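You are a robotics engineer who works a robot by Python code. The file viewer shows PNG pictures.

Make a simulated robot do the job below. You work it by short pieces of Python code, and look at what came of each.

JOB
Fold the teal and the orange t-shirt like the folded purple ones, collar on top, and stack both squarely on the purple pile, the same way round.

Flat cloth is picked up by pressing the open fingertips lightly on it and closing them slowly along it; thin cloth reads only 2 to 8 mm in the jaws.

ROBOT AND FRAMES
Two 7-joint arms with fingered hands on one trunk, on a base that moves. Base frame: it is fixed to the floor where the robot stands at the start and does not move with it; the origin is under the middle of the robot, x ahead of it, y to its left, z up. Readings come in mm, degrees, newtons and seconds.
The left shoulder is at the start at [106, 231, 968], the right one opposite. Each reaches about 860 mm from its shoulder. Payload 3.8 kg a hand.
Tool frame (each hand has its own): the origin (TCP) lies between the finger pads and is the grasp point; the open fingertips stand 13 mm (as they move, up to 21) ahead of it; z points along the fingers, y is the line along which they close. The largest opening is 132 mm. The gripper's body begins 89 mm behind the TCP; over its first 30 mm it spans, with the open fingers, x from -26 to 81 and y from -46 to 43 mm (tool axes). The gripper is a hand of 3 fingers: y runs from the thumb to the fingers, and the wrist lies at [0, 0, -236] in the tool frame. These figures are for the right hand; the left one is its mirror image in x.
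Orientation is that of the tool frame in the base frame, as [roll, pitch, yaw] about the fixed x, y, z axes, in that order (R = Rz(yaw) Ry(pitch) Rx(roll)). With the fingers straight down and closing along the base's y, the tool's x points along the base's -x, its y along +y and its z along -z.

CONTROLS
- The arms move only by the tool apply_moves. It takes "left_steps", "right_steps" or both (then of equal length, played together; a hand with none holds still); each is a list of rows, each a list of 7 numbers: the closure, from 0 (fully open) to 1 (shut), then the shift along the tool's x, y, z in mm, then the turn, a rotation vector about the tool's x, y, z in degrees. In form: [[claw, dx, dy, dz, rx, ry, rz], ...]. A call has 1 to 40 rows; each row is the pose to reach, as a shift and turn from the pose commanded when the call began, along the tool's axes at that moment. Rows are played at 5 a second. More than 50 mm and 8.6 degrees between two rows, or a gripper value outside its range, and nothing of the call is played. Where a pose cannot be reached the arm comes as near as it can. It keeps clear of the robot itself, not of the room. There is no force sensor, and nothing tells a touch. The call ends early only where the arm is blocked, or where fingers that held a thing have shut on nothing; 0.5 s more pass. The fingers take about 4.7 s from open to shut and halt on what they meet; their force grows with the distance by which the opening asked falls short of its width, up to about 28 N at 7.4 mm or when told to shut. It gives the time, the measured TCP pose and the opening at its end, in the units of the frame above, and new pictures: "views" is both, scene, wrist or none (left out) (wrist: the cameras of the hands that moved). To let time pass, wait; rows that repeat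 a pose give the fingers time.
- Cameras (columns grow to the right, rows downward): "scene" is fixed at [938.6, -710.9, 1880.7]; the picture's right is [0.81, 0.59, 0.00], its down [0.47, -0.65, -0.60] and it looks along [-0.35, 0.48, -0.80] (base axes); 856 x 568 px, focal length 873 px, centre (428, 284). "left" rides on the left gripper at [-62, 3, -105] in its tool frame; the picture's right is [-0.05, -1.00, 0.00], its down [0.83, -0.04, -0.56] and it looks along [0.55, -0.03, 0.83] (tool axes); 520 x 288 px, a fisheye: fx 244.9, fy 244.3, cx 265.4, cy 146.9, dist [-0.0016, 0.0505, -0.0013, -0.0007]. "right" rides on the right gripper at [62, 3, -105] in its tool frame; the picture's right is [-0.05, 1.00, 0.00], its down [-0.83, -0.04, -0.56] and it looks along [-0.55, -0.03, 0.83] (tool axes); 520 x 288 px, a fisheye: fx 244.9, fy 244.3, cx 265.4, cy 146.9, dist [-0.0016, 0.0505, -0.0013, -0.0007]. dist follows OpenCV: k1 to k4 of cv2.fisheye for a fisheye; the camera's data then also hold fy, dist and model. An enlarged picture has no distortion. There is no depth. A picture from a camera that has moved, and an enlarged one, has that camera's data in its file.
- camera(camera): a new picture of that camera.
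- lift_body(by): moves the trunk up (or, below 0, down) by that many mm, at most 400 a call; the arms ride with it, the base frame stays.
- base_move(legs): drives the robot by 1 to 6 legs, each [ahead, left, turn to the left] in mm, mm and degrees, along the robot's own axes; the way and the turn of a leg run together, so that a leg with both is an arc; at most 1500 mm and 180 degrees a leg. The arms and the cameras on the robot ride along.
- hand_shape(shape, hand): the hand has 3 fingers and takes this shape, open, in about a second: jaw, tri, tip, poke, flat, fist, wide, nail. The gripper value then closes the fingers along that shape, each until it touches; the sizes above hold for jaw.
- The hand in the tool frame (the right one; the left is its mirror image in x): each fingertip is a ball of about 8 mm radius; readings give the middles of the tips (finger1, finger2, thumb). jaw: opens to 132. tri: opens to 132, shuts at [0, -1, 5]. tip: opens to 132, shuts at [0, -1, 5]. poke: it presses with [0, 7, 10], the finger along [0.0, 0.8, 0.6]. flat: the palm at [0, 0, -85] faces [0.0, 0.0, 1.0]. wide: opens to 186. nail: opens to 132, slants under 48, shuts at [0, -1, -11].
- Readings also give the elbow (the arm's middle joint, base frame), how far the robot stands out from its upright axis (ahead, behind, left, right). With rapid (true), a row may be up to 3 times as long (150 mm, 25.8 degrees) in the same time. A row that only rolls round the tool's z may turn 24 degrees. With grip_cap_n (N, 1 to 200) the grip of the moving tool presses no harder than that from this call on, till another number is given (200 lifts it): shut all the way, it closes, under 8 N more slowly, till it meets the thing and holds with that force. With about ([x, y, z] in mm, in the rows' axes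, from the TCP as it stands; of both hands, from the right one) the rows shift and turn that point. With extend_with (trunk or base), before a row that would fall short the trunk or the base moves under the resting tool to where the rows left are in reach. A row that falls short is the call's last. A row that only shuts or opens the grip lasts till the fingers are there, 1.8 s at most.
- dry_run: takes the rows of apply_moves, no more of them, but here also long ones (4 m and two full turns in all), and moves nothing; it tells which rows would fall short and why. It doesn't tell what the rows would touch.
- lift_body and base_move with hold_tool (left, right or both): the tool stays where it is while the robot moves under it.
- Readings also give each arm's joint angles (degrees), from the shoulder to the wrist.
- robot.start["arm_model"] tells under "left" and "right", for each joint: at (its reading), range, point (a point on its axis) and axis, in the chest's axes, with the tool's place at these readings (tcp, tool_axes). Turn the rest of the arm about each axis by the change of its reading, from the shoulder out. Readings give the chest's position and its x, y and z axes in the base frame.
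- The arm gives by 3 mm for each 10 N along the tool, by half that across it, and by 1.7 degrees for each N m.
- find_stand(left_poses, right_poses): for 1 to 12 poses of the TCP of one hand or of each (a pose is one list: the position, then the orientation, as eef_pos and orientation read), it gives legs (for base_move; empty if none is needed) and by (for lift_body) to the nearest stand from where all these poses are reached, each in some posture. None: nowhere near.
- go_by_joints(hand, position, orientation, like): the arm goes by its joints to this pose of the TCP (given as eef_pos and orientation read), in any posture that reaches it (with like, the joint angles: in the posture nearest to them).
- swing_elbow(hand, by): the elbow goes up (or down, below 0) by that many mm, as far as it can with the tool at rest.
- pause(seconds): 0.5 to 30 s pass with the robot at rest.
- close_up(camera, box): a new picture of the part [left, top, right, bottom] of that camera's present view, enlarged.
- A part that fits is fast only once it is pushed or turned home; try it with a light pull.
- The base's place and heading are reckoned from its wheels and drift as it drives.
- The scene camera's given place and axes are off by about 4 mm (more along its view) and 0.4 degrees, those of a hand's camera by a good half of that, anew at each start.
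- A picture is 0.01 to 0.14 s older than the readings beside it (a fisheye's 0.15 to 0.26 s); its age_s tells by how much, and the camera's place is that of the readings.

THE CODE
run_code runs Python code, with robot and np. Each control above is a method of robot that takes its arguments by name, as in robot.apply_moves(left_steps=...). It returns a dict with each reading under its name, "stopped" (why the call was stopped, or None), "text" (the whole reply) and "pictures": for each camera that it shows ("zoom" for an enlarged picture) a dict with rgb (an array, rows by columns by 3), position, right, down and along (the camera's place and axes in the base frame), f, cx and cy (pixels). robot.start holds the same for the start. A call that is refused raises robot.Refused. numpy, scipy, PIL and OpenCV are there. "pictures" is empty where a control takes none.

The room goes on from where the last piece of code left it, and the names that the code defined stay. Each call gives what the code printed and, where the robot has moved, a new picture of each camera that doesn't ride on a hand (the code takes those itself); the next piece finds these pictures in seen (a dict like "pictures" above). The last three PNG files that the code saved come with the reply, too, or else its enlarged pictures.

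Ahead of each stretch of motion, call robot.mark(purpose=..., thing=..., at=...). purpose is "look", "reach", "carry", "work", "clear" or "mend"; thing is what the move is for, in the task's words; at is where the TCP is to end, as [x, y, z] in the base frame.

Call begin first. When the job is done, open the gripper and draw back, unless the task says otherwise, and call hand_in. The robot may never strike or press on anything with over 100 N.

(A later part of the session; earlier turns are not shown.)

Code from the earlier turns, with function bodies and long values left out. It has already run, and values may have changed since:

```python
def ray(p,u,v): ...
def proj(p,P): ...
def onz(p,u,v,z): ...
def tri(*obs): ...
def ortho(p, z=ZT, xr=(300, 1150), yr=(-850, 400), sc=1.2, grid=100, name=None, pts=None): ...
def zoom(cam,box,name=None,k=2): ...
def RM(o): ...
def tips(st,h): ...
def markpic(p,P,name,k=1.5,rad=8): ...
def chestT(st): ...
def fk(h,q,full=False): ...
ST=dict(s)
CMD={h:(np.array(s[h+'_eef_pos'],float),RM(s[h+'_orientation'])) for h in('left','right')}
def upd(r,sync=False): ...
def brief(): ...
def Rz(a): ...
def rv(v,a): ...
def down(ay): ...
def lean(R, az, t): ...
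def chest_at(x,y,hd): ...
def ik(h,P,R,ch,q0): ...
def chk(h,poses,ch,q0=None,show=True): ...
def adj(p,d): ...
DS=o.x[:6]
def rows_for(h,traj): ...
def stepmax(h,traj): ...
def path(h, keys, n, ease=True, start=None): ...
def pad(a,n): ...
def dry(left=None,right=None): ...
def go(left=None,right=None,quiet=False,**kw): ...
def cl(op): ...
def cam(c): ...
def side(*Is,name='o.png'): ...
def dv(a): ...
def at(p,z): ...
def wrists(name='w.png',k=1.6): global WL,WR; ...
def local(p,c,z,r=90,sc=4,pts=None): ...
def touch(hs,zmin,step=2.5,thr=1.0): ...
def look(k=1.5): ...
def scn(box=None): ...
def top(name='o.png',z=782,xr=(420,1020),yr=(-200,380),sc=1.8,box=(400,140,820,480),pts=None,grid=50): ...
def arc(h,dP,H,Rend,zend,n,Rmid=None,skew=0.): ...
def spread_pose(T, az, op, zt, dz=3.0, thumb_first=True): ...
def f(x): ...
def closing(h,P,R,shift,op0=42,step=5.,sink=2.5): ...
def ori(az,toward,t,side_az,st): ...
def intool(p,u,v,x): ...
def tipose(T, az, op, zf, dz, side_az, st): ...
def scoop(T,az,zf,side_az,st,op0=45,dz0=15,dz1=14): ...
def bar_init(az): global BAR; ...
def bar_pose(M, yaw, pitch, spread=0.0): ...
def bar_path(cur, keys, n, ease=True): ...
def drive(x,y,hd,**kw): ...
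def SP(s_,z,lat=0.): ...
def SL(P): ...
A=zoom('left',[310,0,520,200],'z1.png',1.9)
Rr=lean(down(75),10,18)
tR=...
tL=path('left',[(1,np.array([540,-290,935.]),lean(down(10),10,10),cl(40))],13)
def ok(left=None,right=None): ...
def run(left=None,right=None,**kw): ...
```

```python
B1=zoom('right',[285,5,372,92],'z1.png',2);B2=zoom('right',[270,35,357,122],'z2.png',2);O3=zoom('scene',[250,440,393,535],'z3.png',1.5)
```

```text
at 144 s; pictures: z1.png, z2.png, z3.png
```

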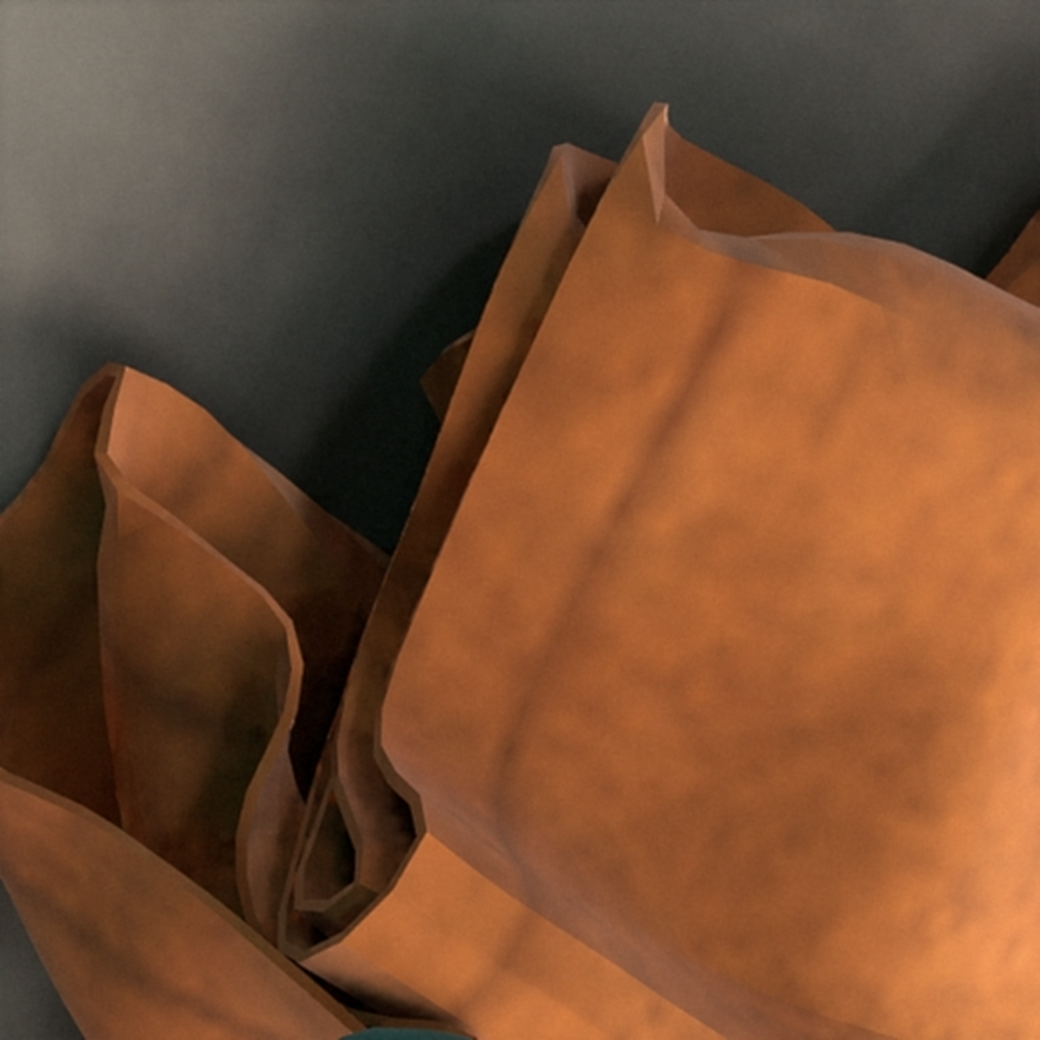

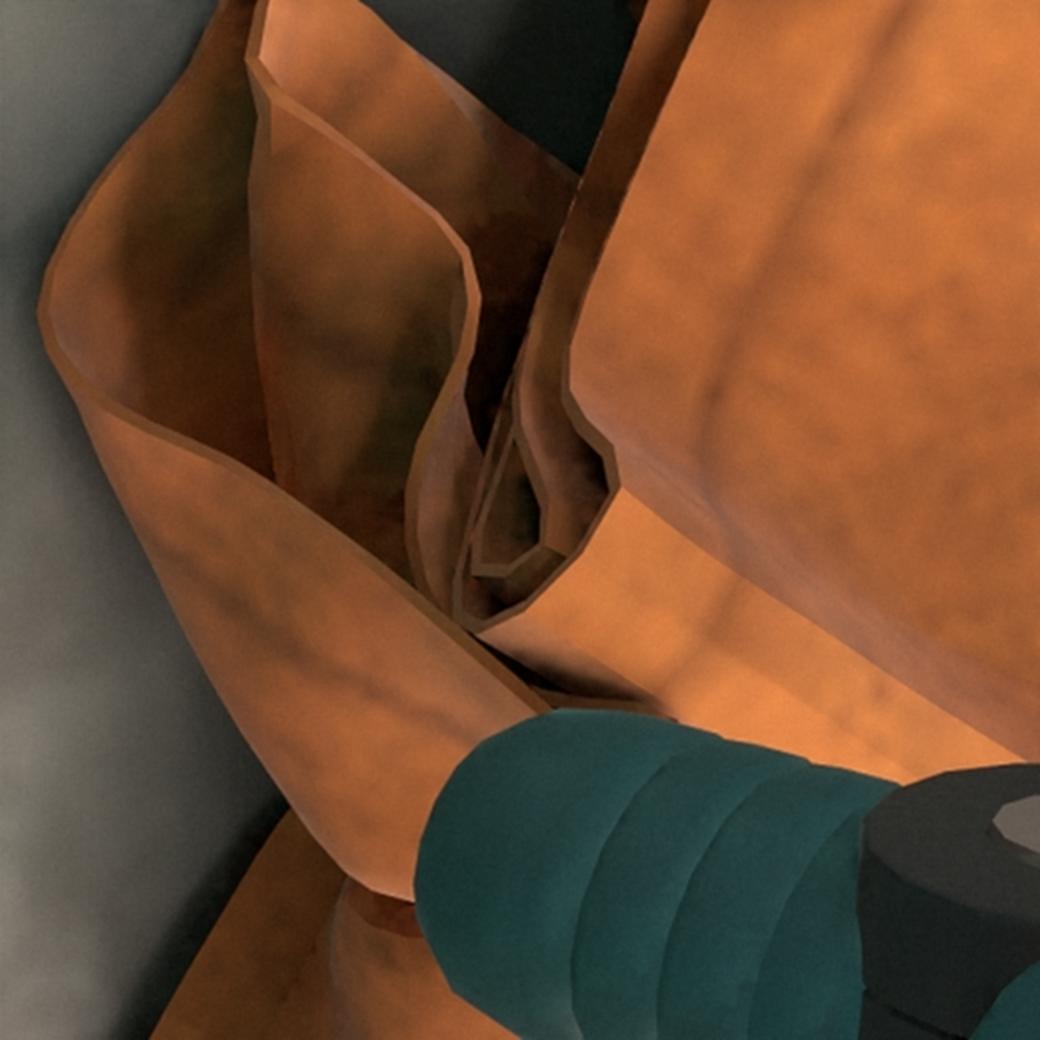

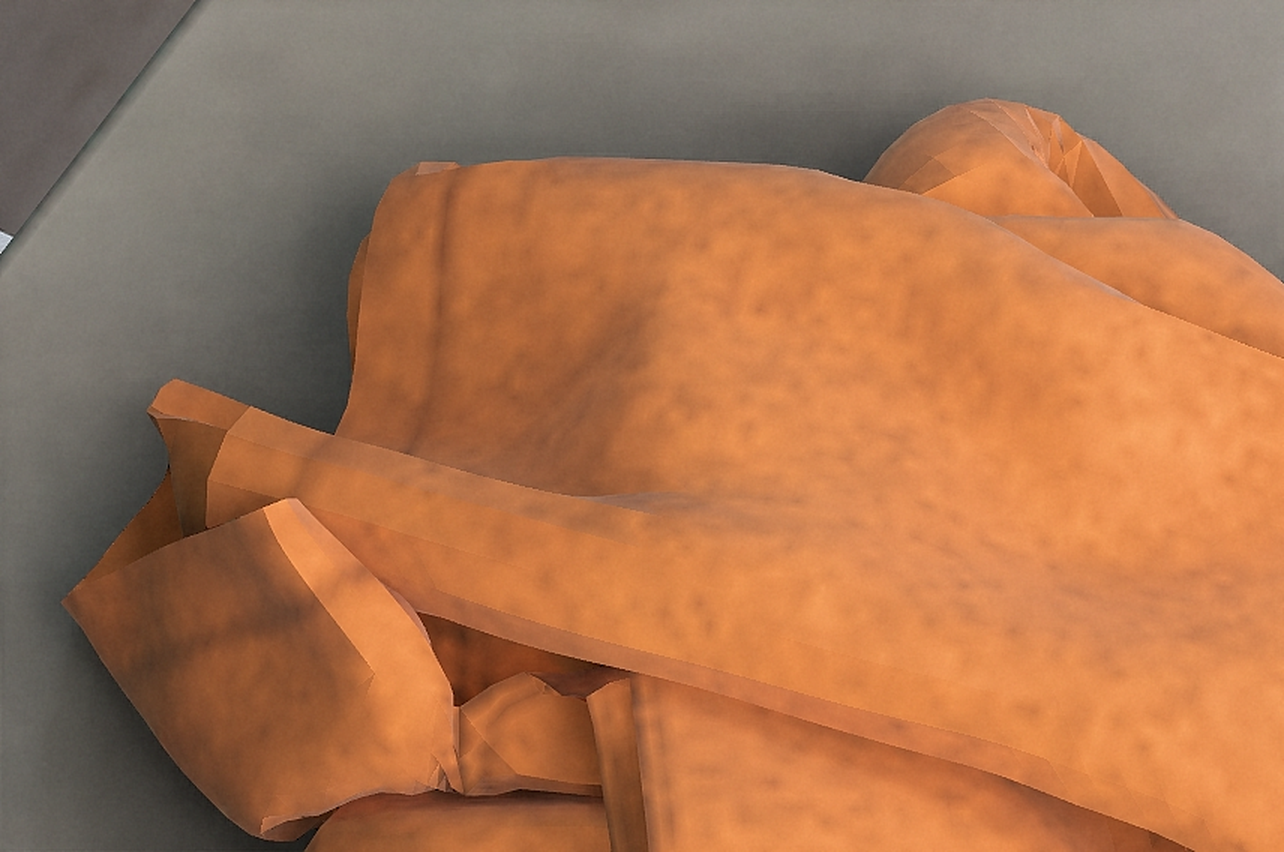

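```python
O3a=adj(O3,DS)
for n,(p1,a),b in [('tipA',(B1,(118,366)),(172,380)),('tipA2',(B1,(100,455)),(150,410)),('bend',(B2,(42,310)),(63,602)),('ridge r',(B2,(478,633)),(207,525)),('ridge l',(B2,(620,487)),(248,405)),('hem left',(B1,(662,104)),(415,165)),('hem low',(B1,(562,146)),(362,240))]:
    print(n,tri((p1,a[0]/2,a[1]/2),(O3a,b[0]/1.5,b[1]/1.5)))
print('A/left old', tri((A,612/1.9,385/1.9),(B1,118/2,366/2)),tri((A,684/1.9,238/1.9),(B2,21,155)),'underarm',tri((A,568/1.9,190/1.9),(O3a,290/1.5,498/1.5)))
print('lowest hem bit',onz(B1,212,190,785).round(),onz(B1,212,190,800).round())
LB=zoom('left',[150,0,270,90],'z1.png',2)
Zs2=zoom('scene',[355,440,455,540],'z2.png',1.4)
Zc=zoom('scene',[100,280,400,520]);markpic(adj(Zc,DS),np.r_[tips(ST,'left'),tips(ST,'right')],'z3.png',1.6)
```

```text
tipA (array([ 480.3, -445.3,  791.9]), [1.2, 1.2])
tipA2 (array([ 482.9, -451.9,  796.6]), [1.2, 1.2])
bend (array([ 489.8, -479.2,  788.2]), [1.6, 1.6])
ridge r (array([ 516.5, -468.6,  833. ]), [1.2, 1.2])
ridge l (array([ 510.9, -452.8,  837.9]), [1.3, 1.3])
hem left (array([ 492.3, -400.4,  808. ]), [3.2, 3.2])
hem low (array([ 491.3, -409.8,  802.1]), [5.8, 5.8])
A/left old (array([ 478.7, -451.2,  800. ]), [6.7, 6.7]) (array([ 487.7, -481.8,  796.1]), [4.8, 4.8]) underarm (array([ 529.3, -467.1,  858.6]), [3.9, 3.9])
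lowest hem bit [ 511. -420.  785.] [ 501. -423.  800.]
at 144 s; pictures: z1.png, z2.png, z3.png
```

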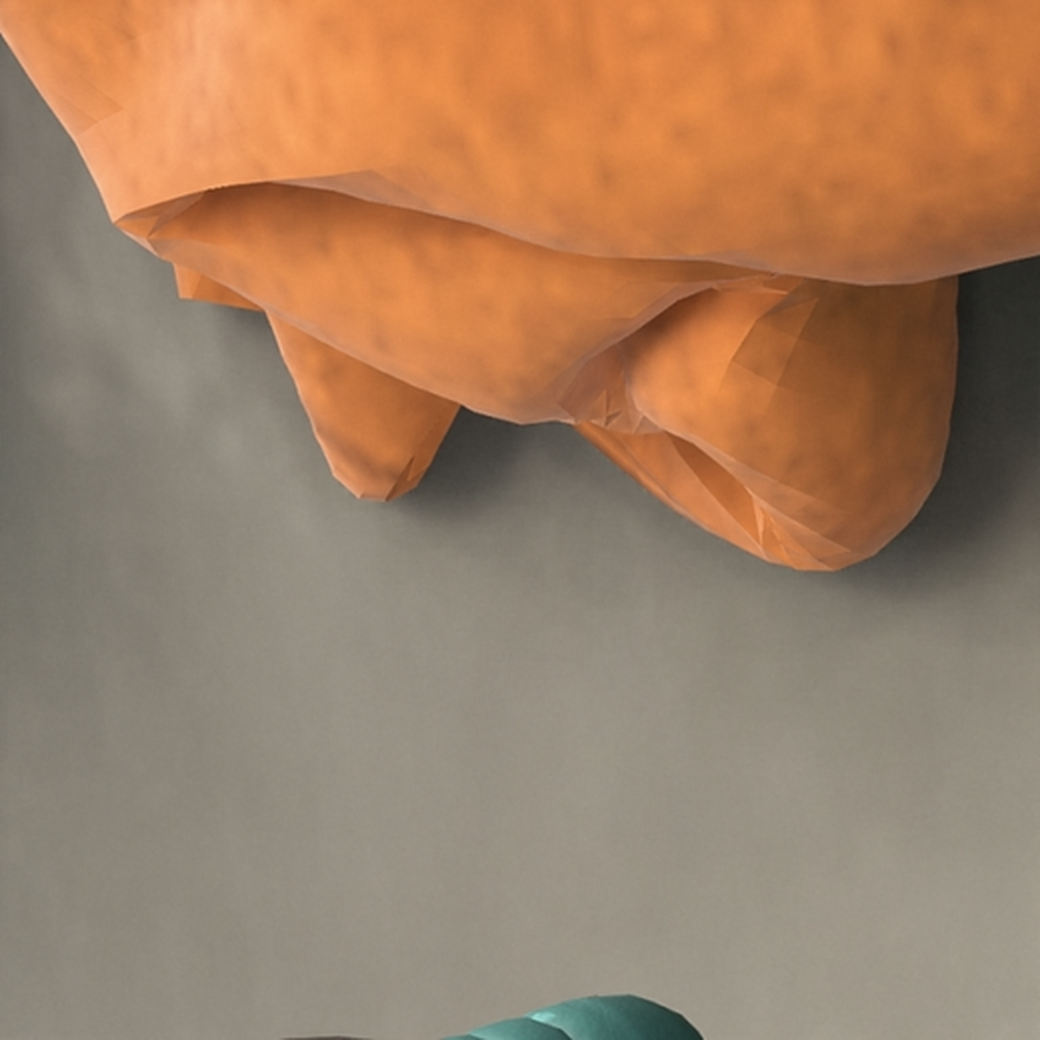

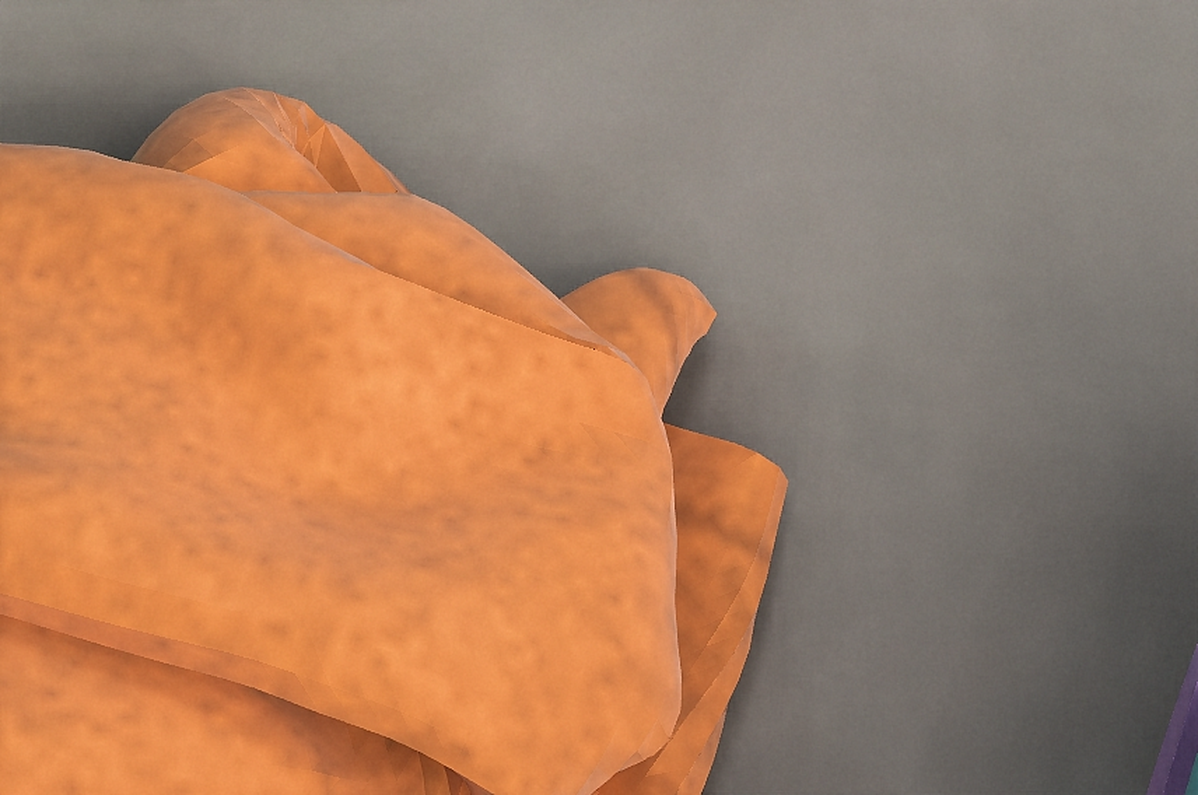

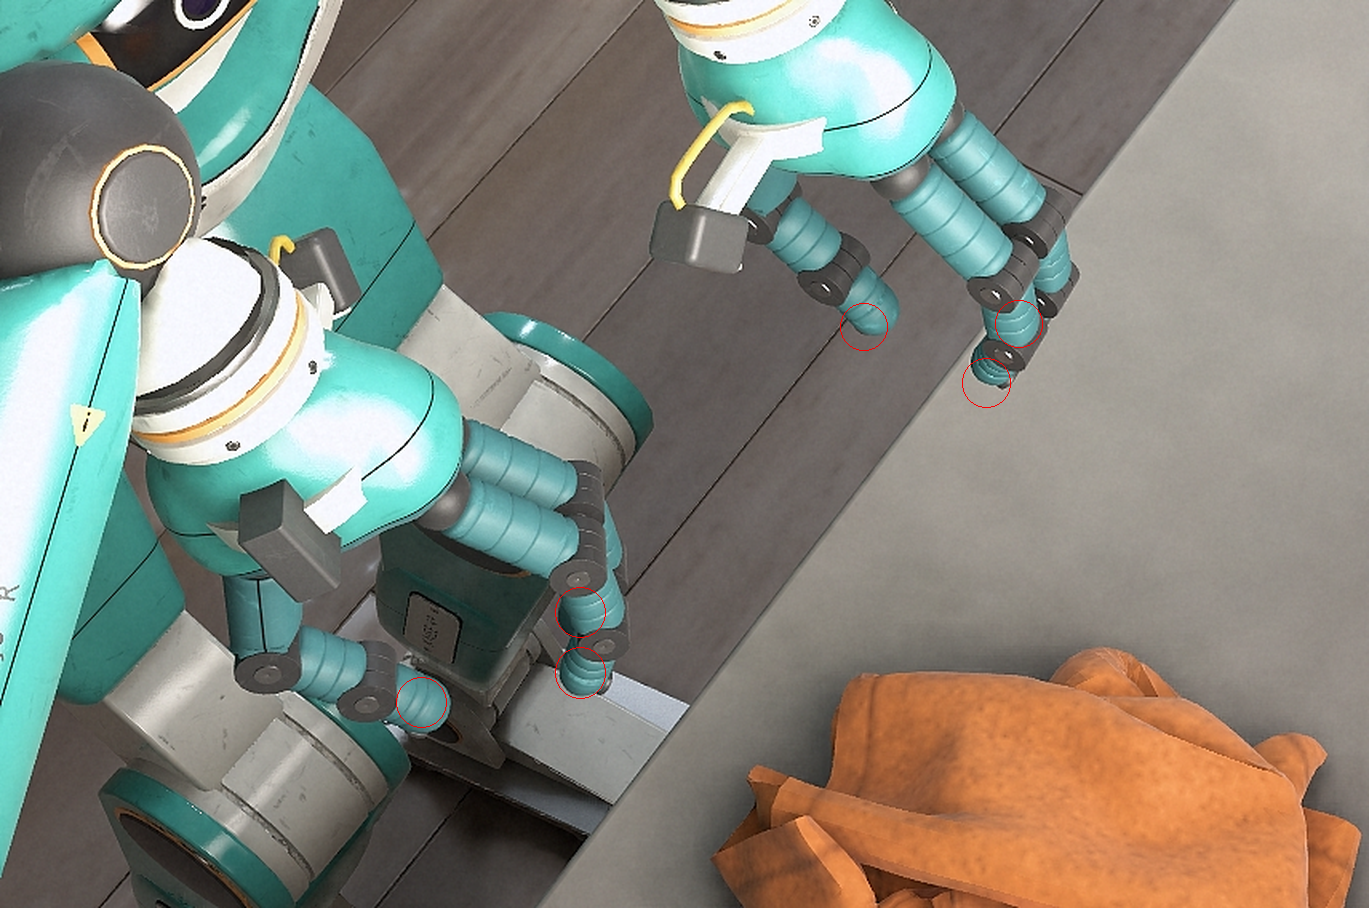

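```python
print('tipB',tri((LB,90,148),(adj(Zs2,DS),785/1.4,478/1.4)),'underarmB',tri((LB,190,250),(adj(Zs2,DS),714/1.4,312/1.4)))
print('sleeve A side',[onz(B1,u/2,v/2,788).round() for u,v in[(200,405),(290,485),(388,558)]])
RA=lean(down(-90),0,35);PA=np.array([497,-463,800.])
RB=lean(down(15),-75,40);PB=np.array([664,-364,801.])
preA=PA-RA[:,2]*55;preB=PB-RB[:,2]*55
tR=path('right',[(0.5,np.array([462,-485,895.]),lean(down(-22),0,25),cl(48)),(1,preA,RA,cl(53))],24,ease=False)
tL=path('left',[(0.6,np.array([610,-300,905.]),lean(down(14),-50,25),cl(36)),(1,preB,RB,cl(32))],24)
ch=chestT(ST);chk('right',[t[:2] for t in tR[5::6]]+[(PA,RA)],ch);chk('left',[t[:2] for t in tL[5::6]]+[(PB,RB)],ch)
print(ok(tL+[(PB,RB,cl(32))][:0],tR))
```

```text
tipB (array([ 664.1, -342.8,  786. ]), [3.8, 3.8]) underarmB (array([ 634.7, -323.1,  777. ]), [3.9, 3.9])
sleeve A side [array([ 492., -440.,  788.]), array([ 506., -437.,  788.]), array([ 522., -433.,  788.])]
right [ 455. -494.  910.] e 0.0 [  98.   63.  -47.  144.   79. -107.   92.] elb [ 444. -786. 1055.]
right [ 462. -485.  895.] e 0.0 [ 106.   62.  -61.  143.   75. -103.  132.] elb [ 452. -769. 1084.]
right [ 464. -475.  874.] e 4.1 [  92.   53.  -52.  144.   61. -115.  162.] elb [ 455. -747. 1002.]
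right [ 465. -463.  845.] e 48.4 [  68.   46.  -40.  144.   34. -115.  172.] elb [ 397. -765.  886.]
right [ 497. -463.  800.] e 14.7 [  67.   42.  -46.  138.   26. -115.  172.] elb [ 393. -748.  869.]
left [ 533. -311.  928.] e 0.0 [127.  57. -80. 112. -90.  76. -89.] elb [ 360.   -5. 1161.]
left [ 594. -301.  912.] e 0.0 [ 119.   58.  -77.  100.  -87.   68. -104.] elb [ 359.   10. 1127.]
left [ 635. -308.  882.] e 0.0 [ 109.   55.  -71.   87.  -79.   61. -119.] elb [ 366.    9. 1078.]
left [ 655. -330.  843.] e 0.0 [ 101.   48.  -66.   76.  -72.   58. -131.] elb [ 373.   -8. 1027.]
left [ 664. -364.  801.] e 0.0 [  99.   41.  -67.   71.  -76.   55. -132.] elb [ 385.  -40. 1002.]
right hand would fall short: row 17, 18, 19, 20, 21, 22, 23, 24 (row 17: joint 4, 6 at its end (1 is at the shoulder); short by 3.0 mm and 3.0 degrees; another posture of the arm reaches the last pose; with extend_with the robot looks for a place from which the rows are in reach)
left fingertips at the last pose, as now bent (base frame): [[685.0, -334.0, 847.0], [680.0, -317.0, 832.0], [627.0, -340.0, 840.0]]
right fingertips at the last pose, as now bent (base frame): [[478.0, -490.0, 848.0], [458.0, -490.0, 834.0], [467.0, -434.0, 842.0]]
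False
at 144 s; pictures: scene
```

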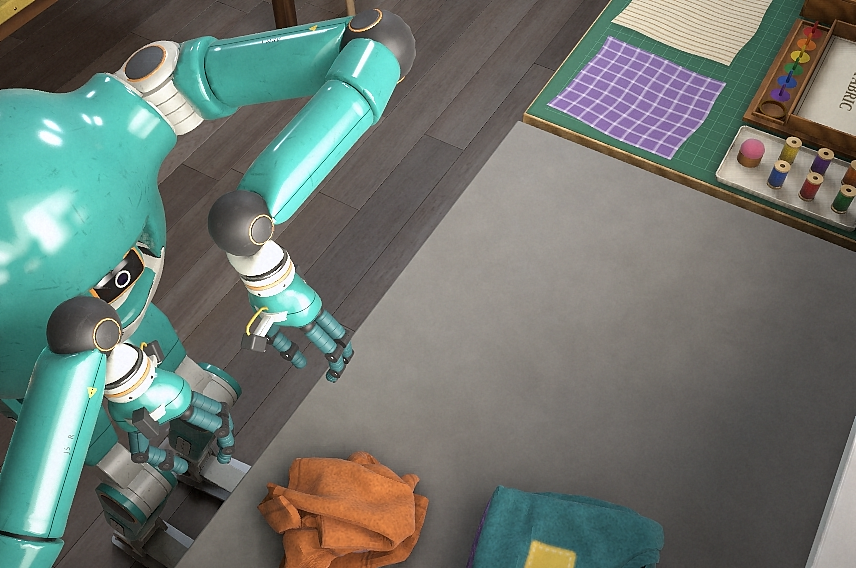

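```python
RA=lean(down(98),8,28);PA=np.array([497,-463,799.])
preA=PA-RA[:,2]*50
tR=path('right',[(0.6,np.array([462,-480,880.]),lean(down(82),8,23),cl(50)),(1,preA,RA,cl(53))],17)
tL=path('left',[(0.6,np.array([610,-300,905.]),lean(down(14),-50,25),cl(36)),(1,preB,RB,cl(32))],17)
robot.mark(purpose='reach',thing='orange t-shirt (both sleeve cuffs)',at=list(PA))
run(tL,tR)
A=zoom('left',[165,0,385,220],'z1.png',1.9);B=zoom('right',[155,0,375,220],'z2.png',1.9)
def willtips(h,P,R,op): 
    hf=op/2+8.4;return np.array(P)+np.array([[12,hf,5],[-12,hf,5],[0,-hf,4]])@R.T
markpic(A,willtips('left',PB,RB,32),'z1.png',1.9);markpic(B,willtips('right',PA,RA,53),'z2.png',1.9)
zoom('scene',[230,400,480,568],'z3.png',1.5)
```

```text
left [654.2, -329.2, 843.0] err [-0.6  0.7 -0.1] ori [179.6, 40.0, 104.8] open 31.5 q [102.3, 49.2, -68.8, 76.7, -70.2, 55.8, -131.5] tips [[-11.8, 24.1, 5.0], [11.7, 23.5, 5.0], [0.8, -24.1, 4.1]]
right [473.3, -465.9, 843.5] err [-0.5  0.4  0.4] ori [179.9, 27.9, -171.9] open 51.9 q [97.2, 58.9, -64.9, 142.4, 58.9, -100.0, 11.1] tips [[12.4, 34.4, 5.1], [-11.8, 33.6, 4.9], [-0.3, -35.5, 4.0]]
t 148.1 stopped None base [36.7, -414.9, 8.2] chest [79.5, -406.1, 1063.7] [0.8763, 0.1217, -0.4662]
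at 148 s; pictures: scene, z1.png, z2.png, z3.png
```

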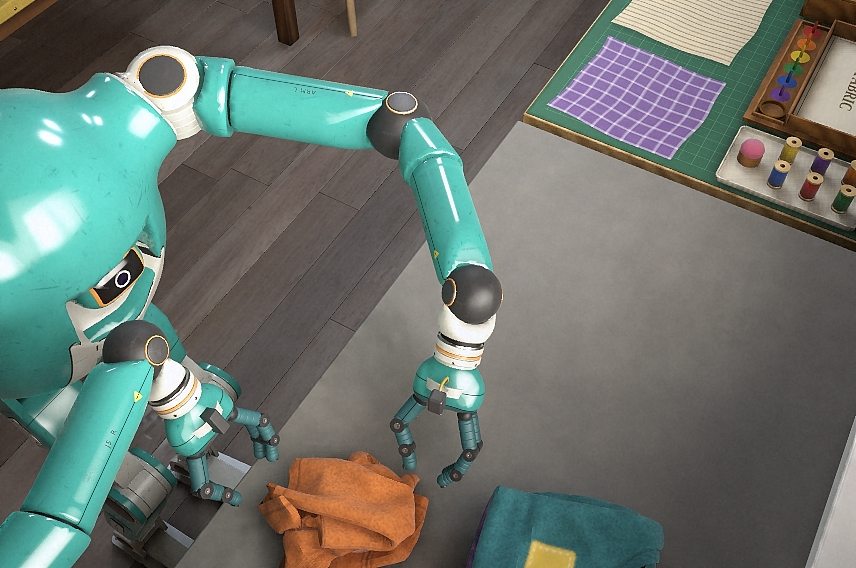

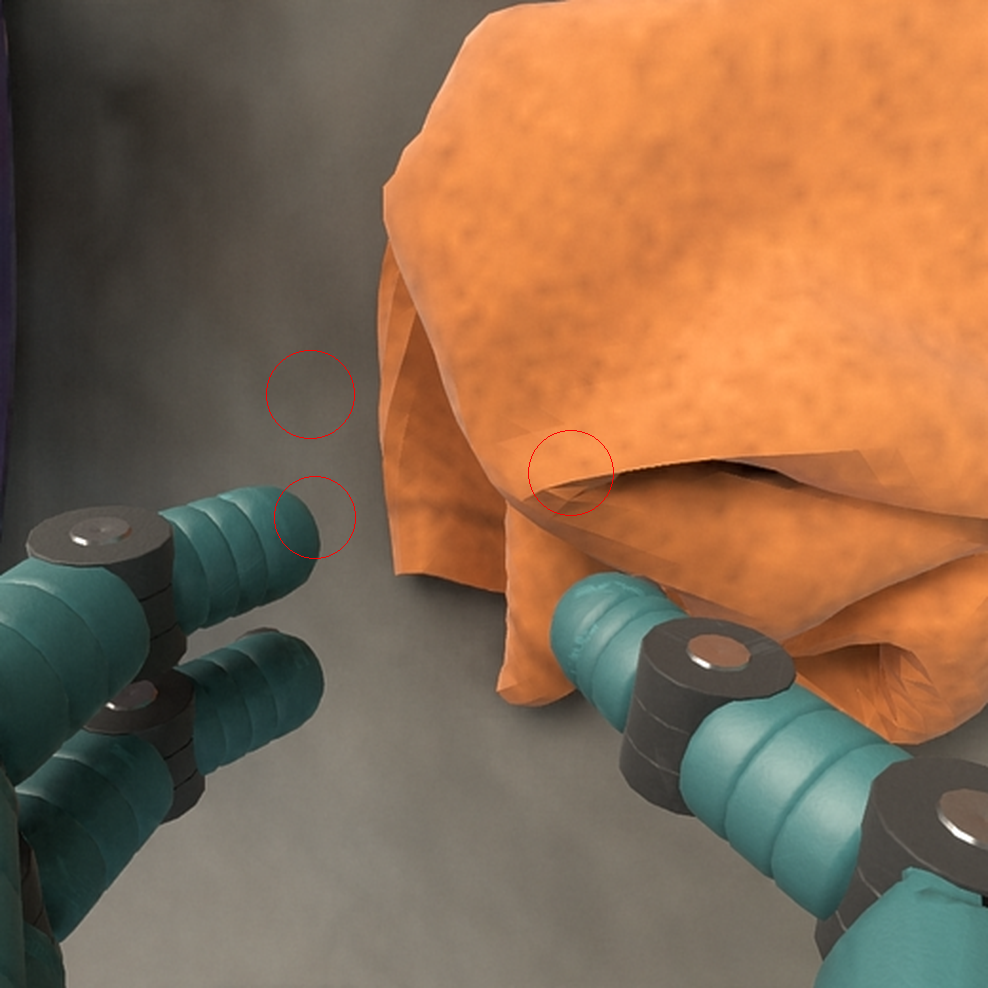

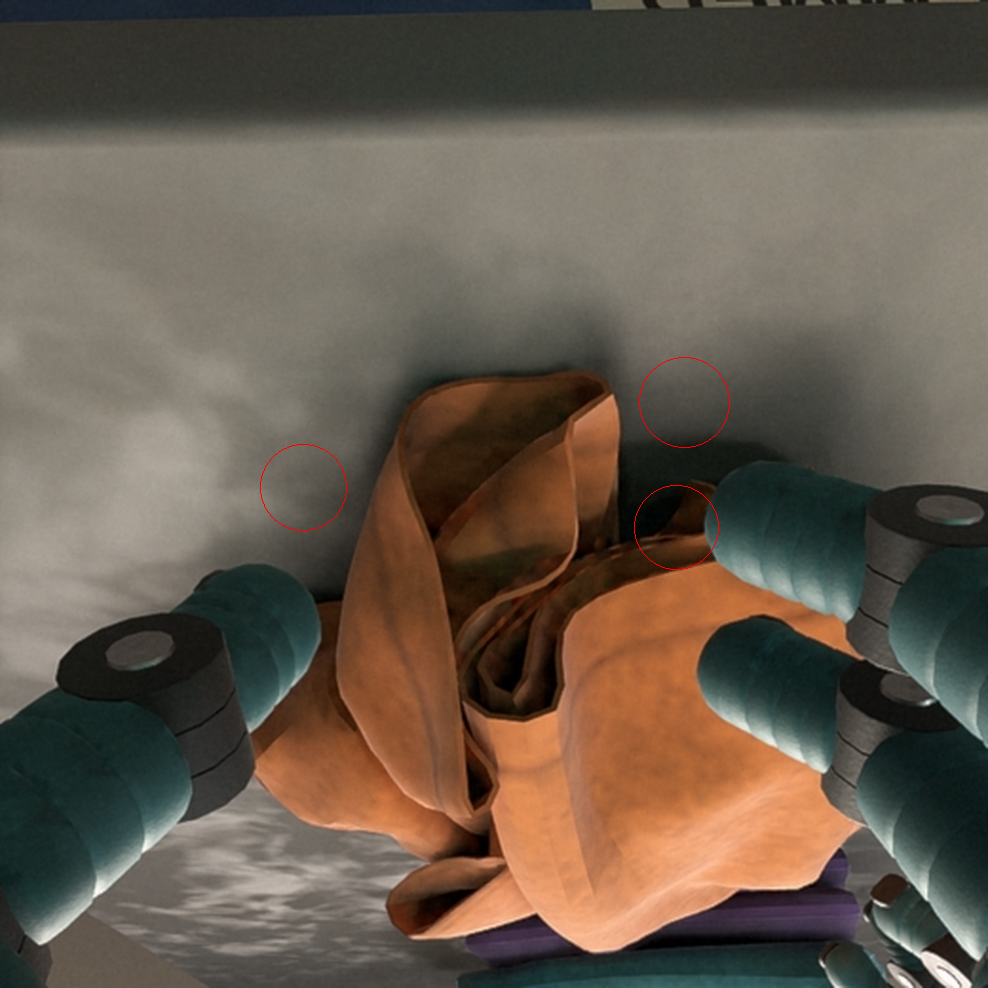

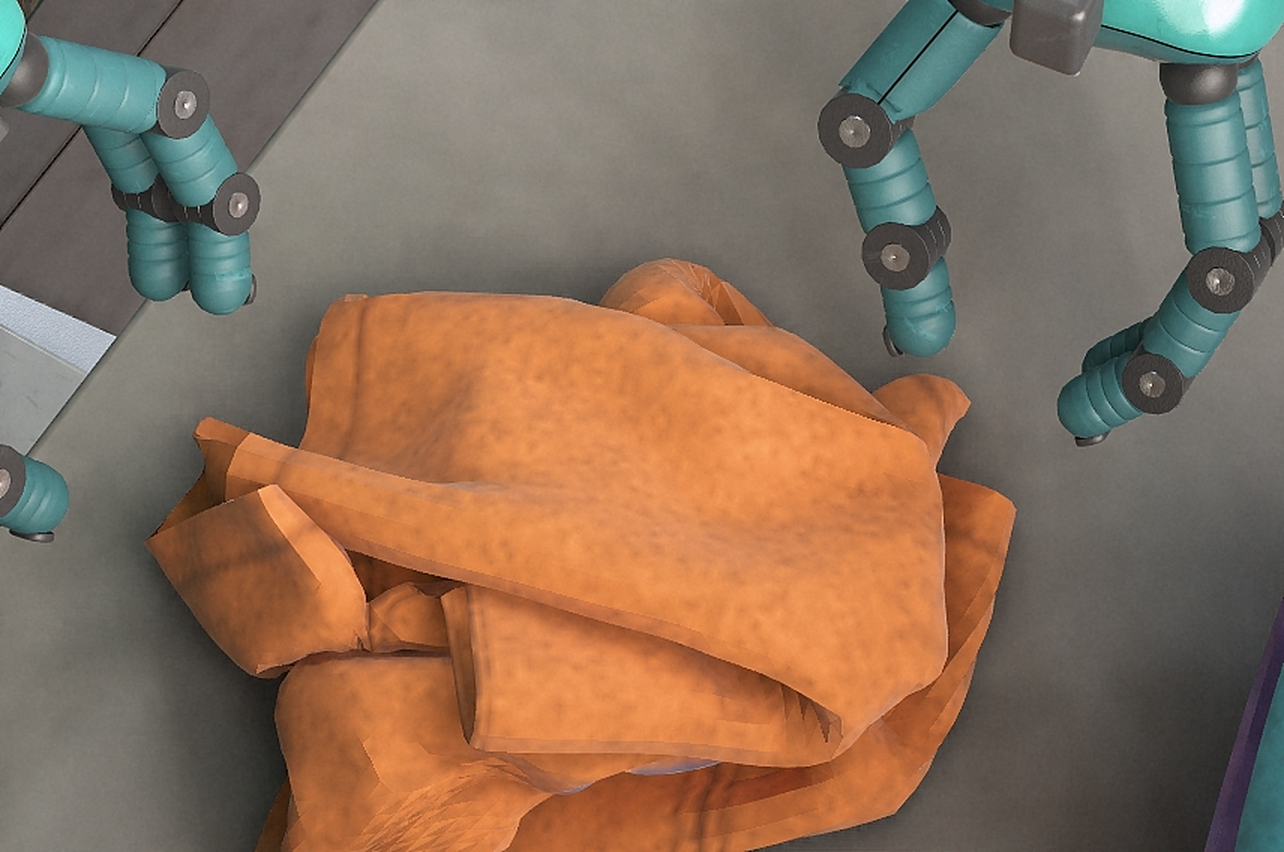

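```python
RA=lean(down(108),18,28);PA=np.array([497,-464,799.5])
PB=PB+dv(15)*4+dv(105)*10;PB[2]=799.5
tR=path('right',[(0.55,PA-RA[:,2]*18+[-6,0,-4],RA,cl(53)),(1,PA,RA,cl(53))],7)
tL=path('left',[(0.55,PB-RB[:,2]*20+[0,5,-4],RB,cl(32)),(1,PB,RB,cl(32))],7)
run(tL,tR);print(tips(ST,'left').round(),tips(ST,'right').round())
look();zoom('scene',[230,400,480,568],'z3.png',1.5)
```

```text
left [664.5, -352.6, 800.8] err [-0.8  0.7  1.3] ori [179.9, 40.2, 105.0] open 31.4 q [100.0, 43.0, -69.7, 70.5, -71.9, 53.2, -133.8] tips [[-11.8, 24.1, 5.0], [11.7, 23.5, 5.0], [0.8, -24.1, 4.1]]
right [496.2, -464.0, 800.9] err [-0.8  0.   1.4] ori [179.8, 27.9, -162.1] open 51.9 q [91.3, 62.7, -68.4, 138.3, 50.9, -87.6, -3.5] tips [[12.4, 34.4, 5.1], [-11.8, 33.6, 4.9], [-0.3, -35.5, 4.0]]
t 150.1 stopped None base [36.7, -415.0, 8.2] chest [78.5, -406.1, 1063.6] [0.8766, 0.1217, -0.4657]
[[ 691. -358.  805.]
 [ 686. -341.  789.]
 [ 642. -361.  797.]] [[ 477. -434.  791.]
 [ 498. -428.  802.]
 [ 509. -497.  797.]]
at 150 s; pictures: scene, w.png, z3.png
```

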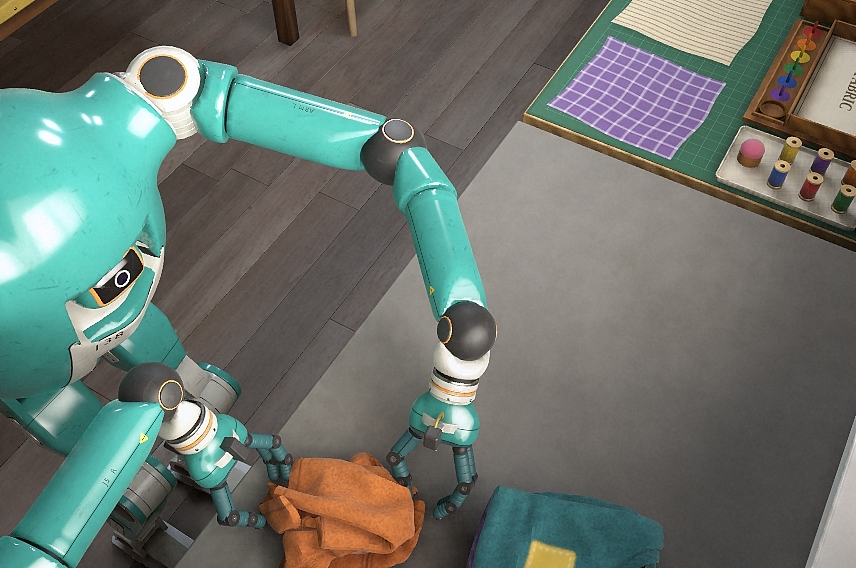

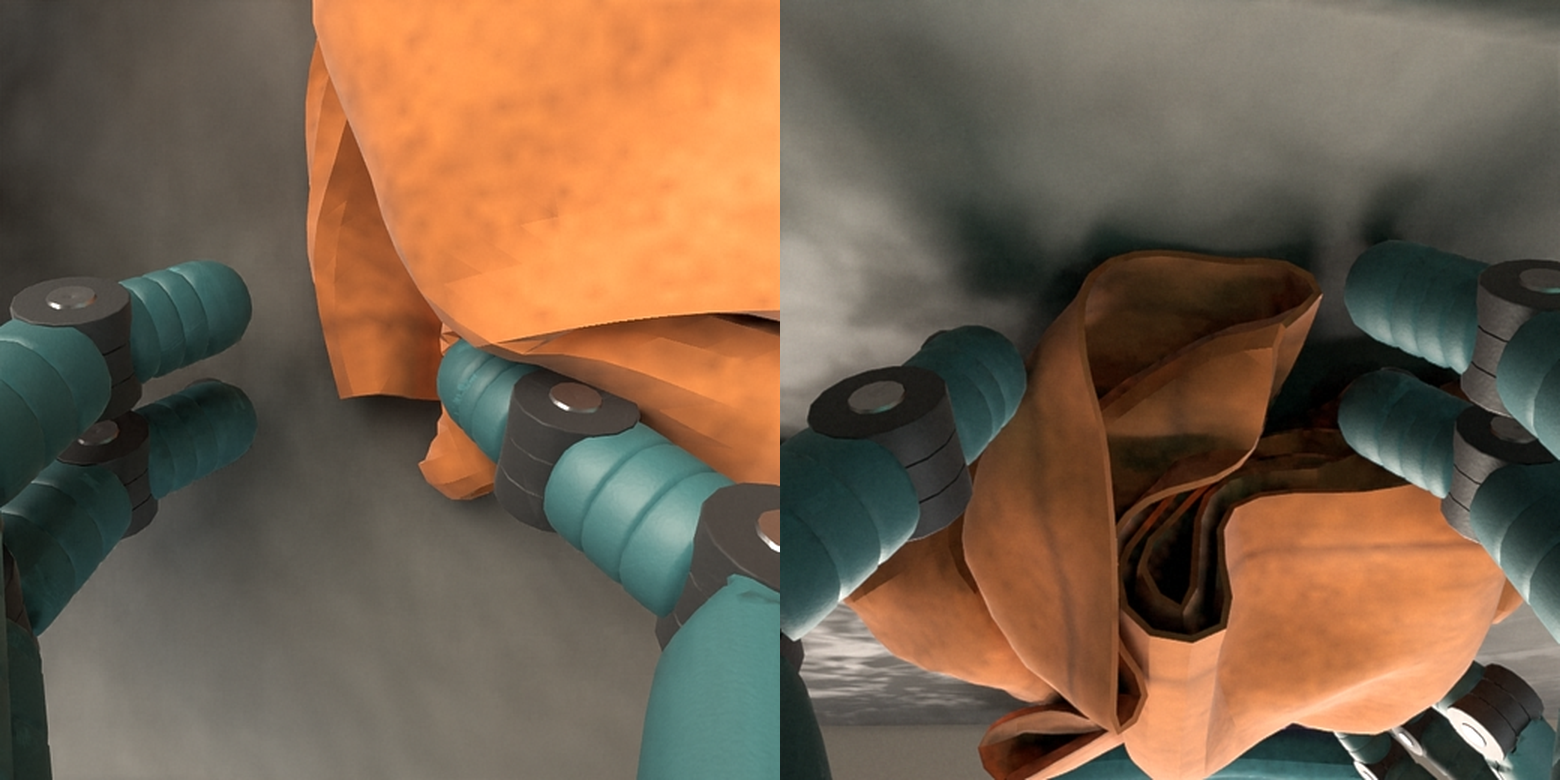

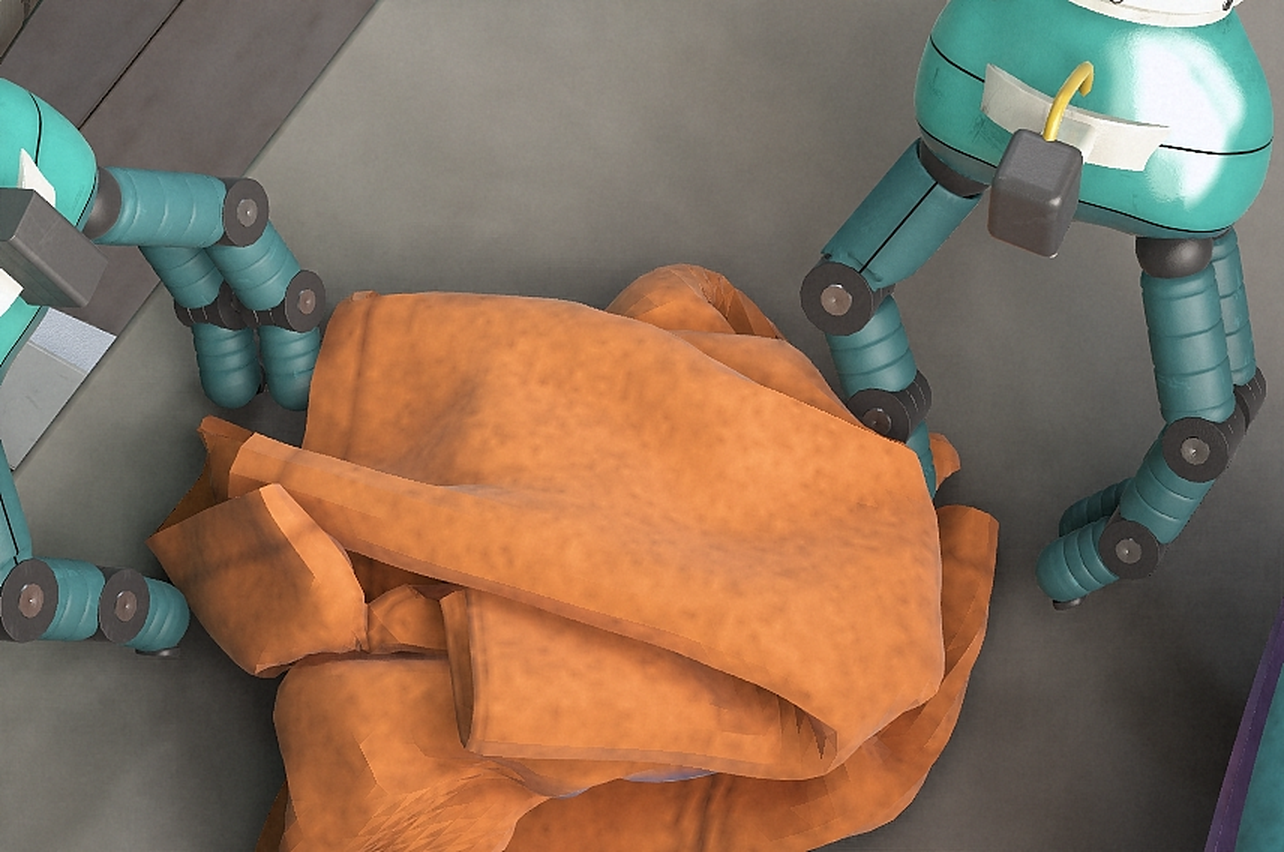

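```python
cL=closing('left',PB+[0,0,0.5],RB,dv(-75)*11+dv(195)*3,32,sink=1.5);cR=closing('right',PA+[0,0,0.5],RA,dv(18)*3,53,sink=1.5)
run(cL,cR)
look();zoom('scene',[230,400,480,568],'z3.png',1.5)
```

```text
left [664.6, -364.8, 799.3] err [-0.6 -0.1  0.8] ori [-179.9, 40.2, 105.1] open 0.0 q [100.4, 41.5, -70.0, 69.9, -72.5, 52.8, -132.8] tips [[-12.1, -0.4, 3.6], [12.0, -2.2, 2.8], [0.2, 2.5, 2.2]]
right [499.2, -462.6, 799.2] err [-0.7  0.5  0.7] ori [-180.0, 27.9, -162.1] open 7.0 q [91.3, 62.4, -68.6, 137.6, 50.6, -87.5, -3.8] tips [[12.2, 7.1, 2.2], [-11.6, 7.7, 2.8], [0.2, -4.8, 0.7]]
t 153.5 stopped None base [36.7, -414.9, 8.2] chest [78.7, -406.0, 1063.6] [0.8764, 0.1217, -0.4659]
at 153 s; pictures: scene, w.png, z3.png
```

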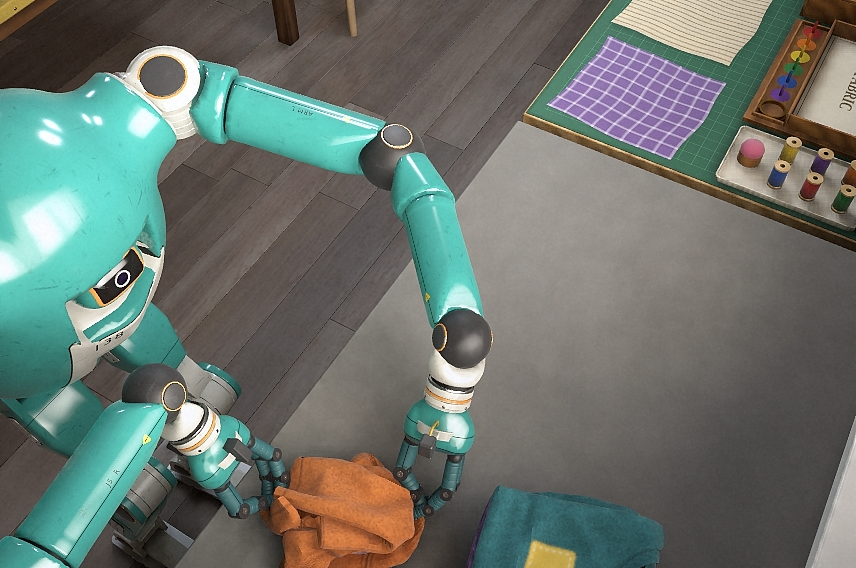

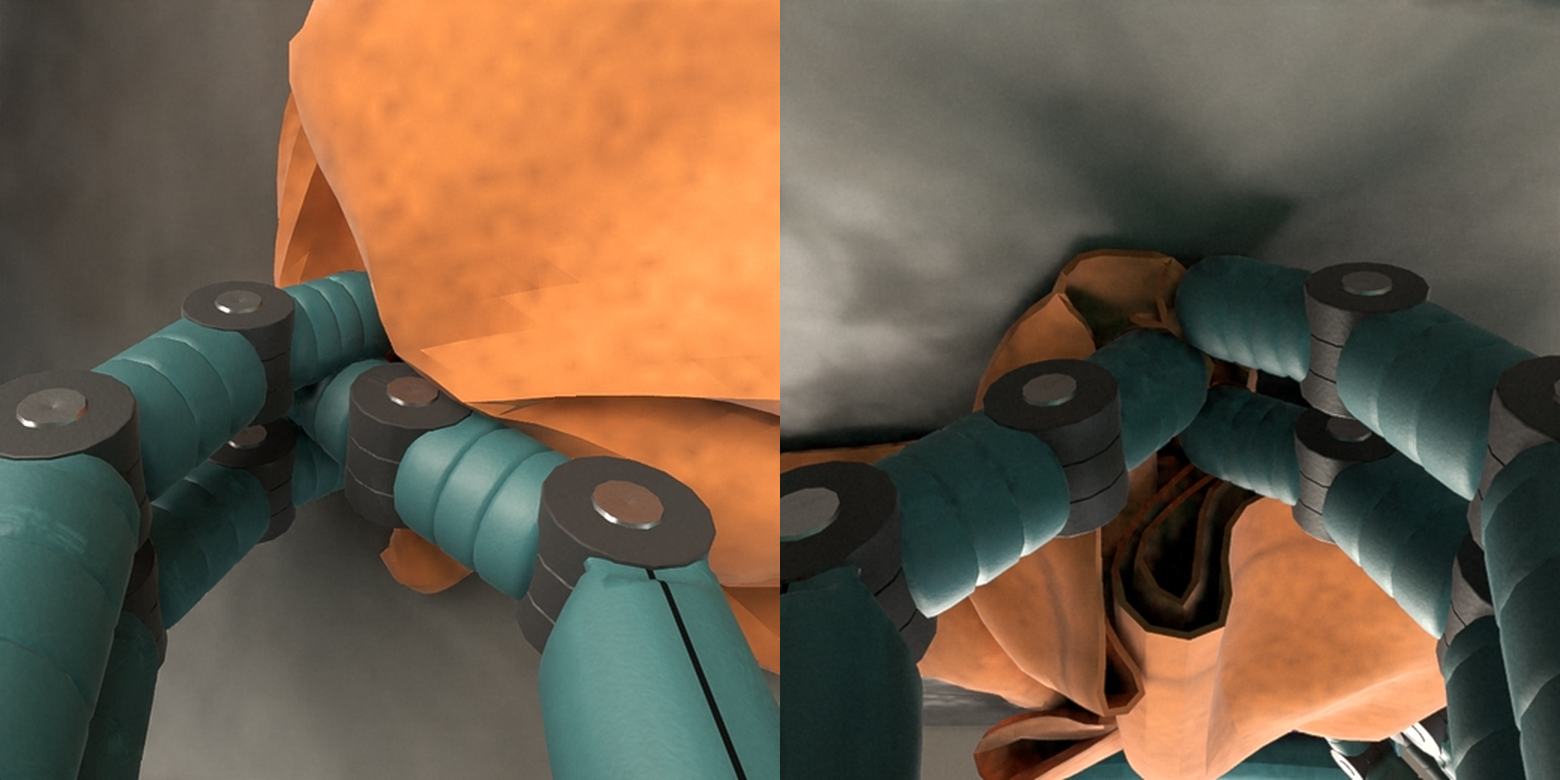

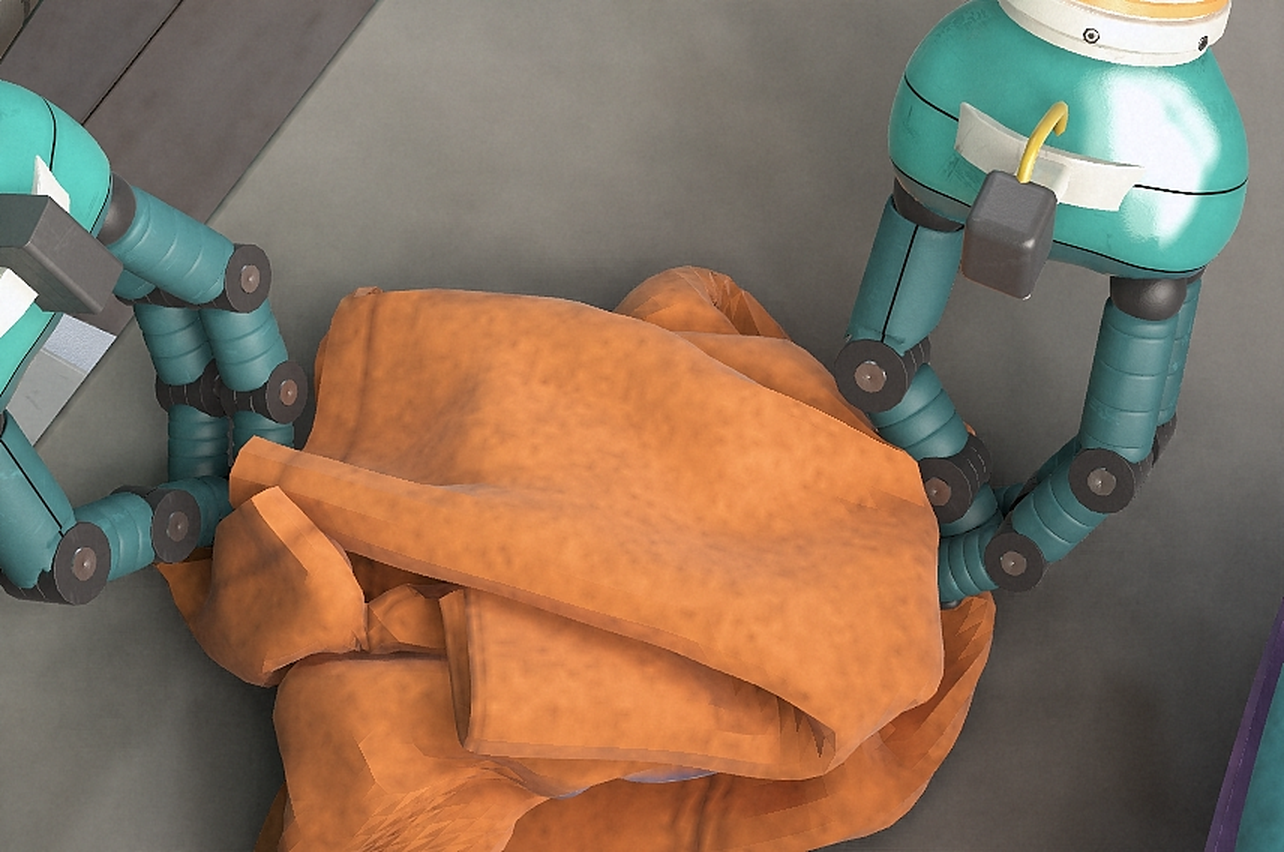

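```python
PL=CMD['left'][0].copy()
tL=path('left',[(0.3,PL-RB[:,2]*45+[0,6,0],RB,cl(30)),(1,np.array([630,-270,935.]),lean(down(15),-75,15),cl(40))],22,ease=False)
tR=path('right',[(0.2,np.array([492,-470,822.]),RA,1),(0.55,np.array([490,-530,960.]),lean(down(122),32,28),1),(1,np.array([505,-590,1130.]),lean(down(135),45,30),1)],22,ease=False)
robot.mark(purpose='work',thing='orange t-shirt (lift by one sleeve to free the other)',at=list(tR[-1][0]))
run(tL,tR)
wrists();zoom('scene',[130,330,480,568],'z3.png',1.6)
```

```text
left [629.3, -269.6, 935.1] err [-0.7  0.4  0.1] ori [-180.0, 14.9, 105.2] open 39.2 q [121.4, 50.3, -76.0, 74.5, -73.0, 82.4, -121.3] tips [[-12.1, 27.8, 5.6], [12.3, 27.7, 4.5], [0.3, -28.8, 4.2]]
right [504.3, -589.9, 1130.4] err [-0.7  0.1  0.4] ori [179.9, 30.0, -135.1] open 0.8 q [114.1, 97.2, -37.5, 117.0, 115.7, -92.5, -68.6] tips [[12.2, 5.7, 3.3], [-11.9, 4.7, 4.1], [-0.4, -4.9, 2.1]]
t 158.4 stopped None base [36.7, -414.9, 8.2] chest [78.8, -406.1, 1064.1] [0.8767, 0.1218, -0.4654]
at 160 s; pictures: scene, w.png, z3.png
```

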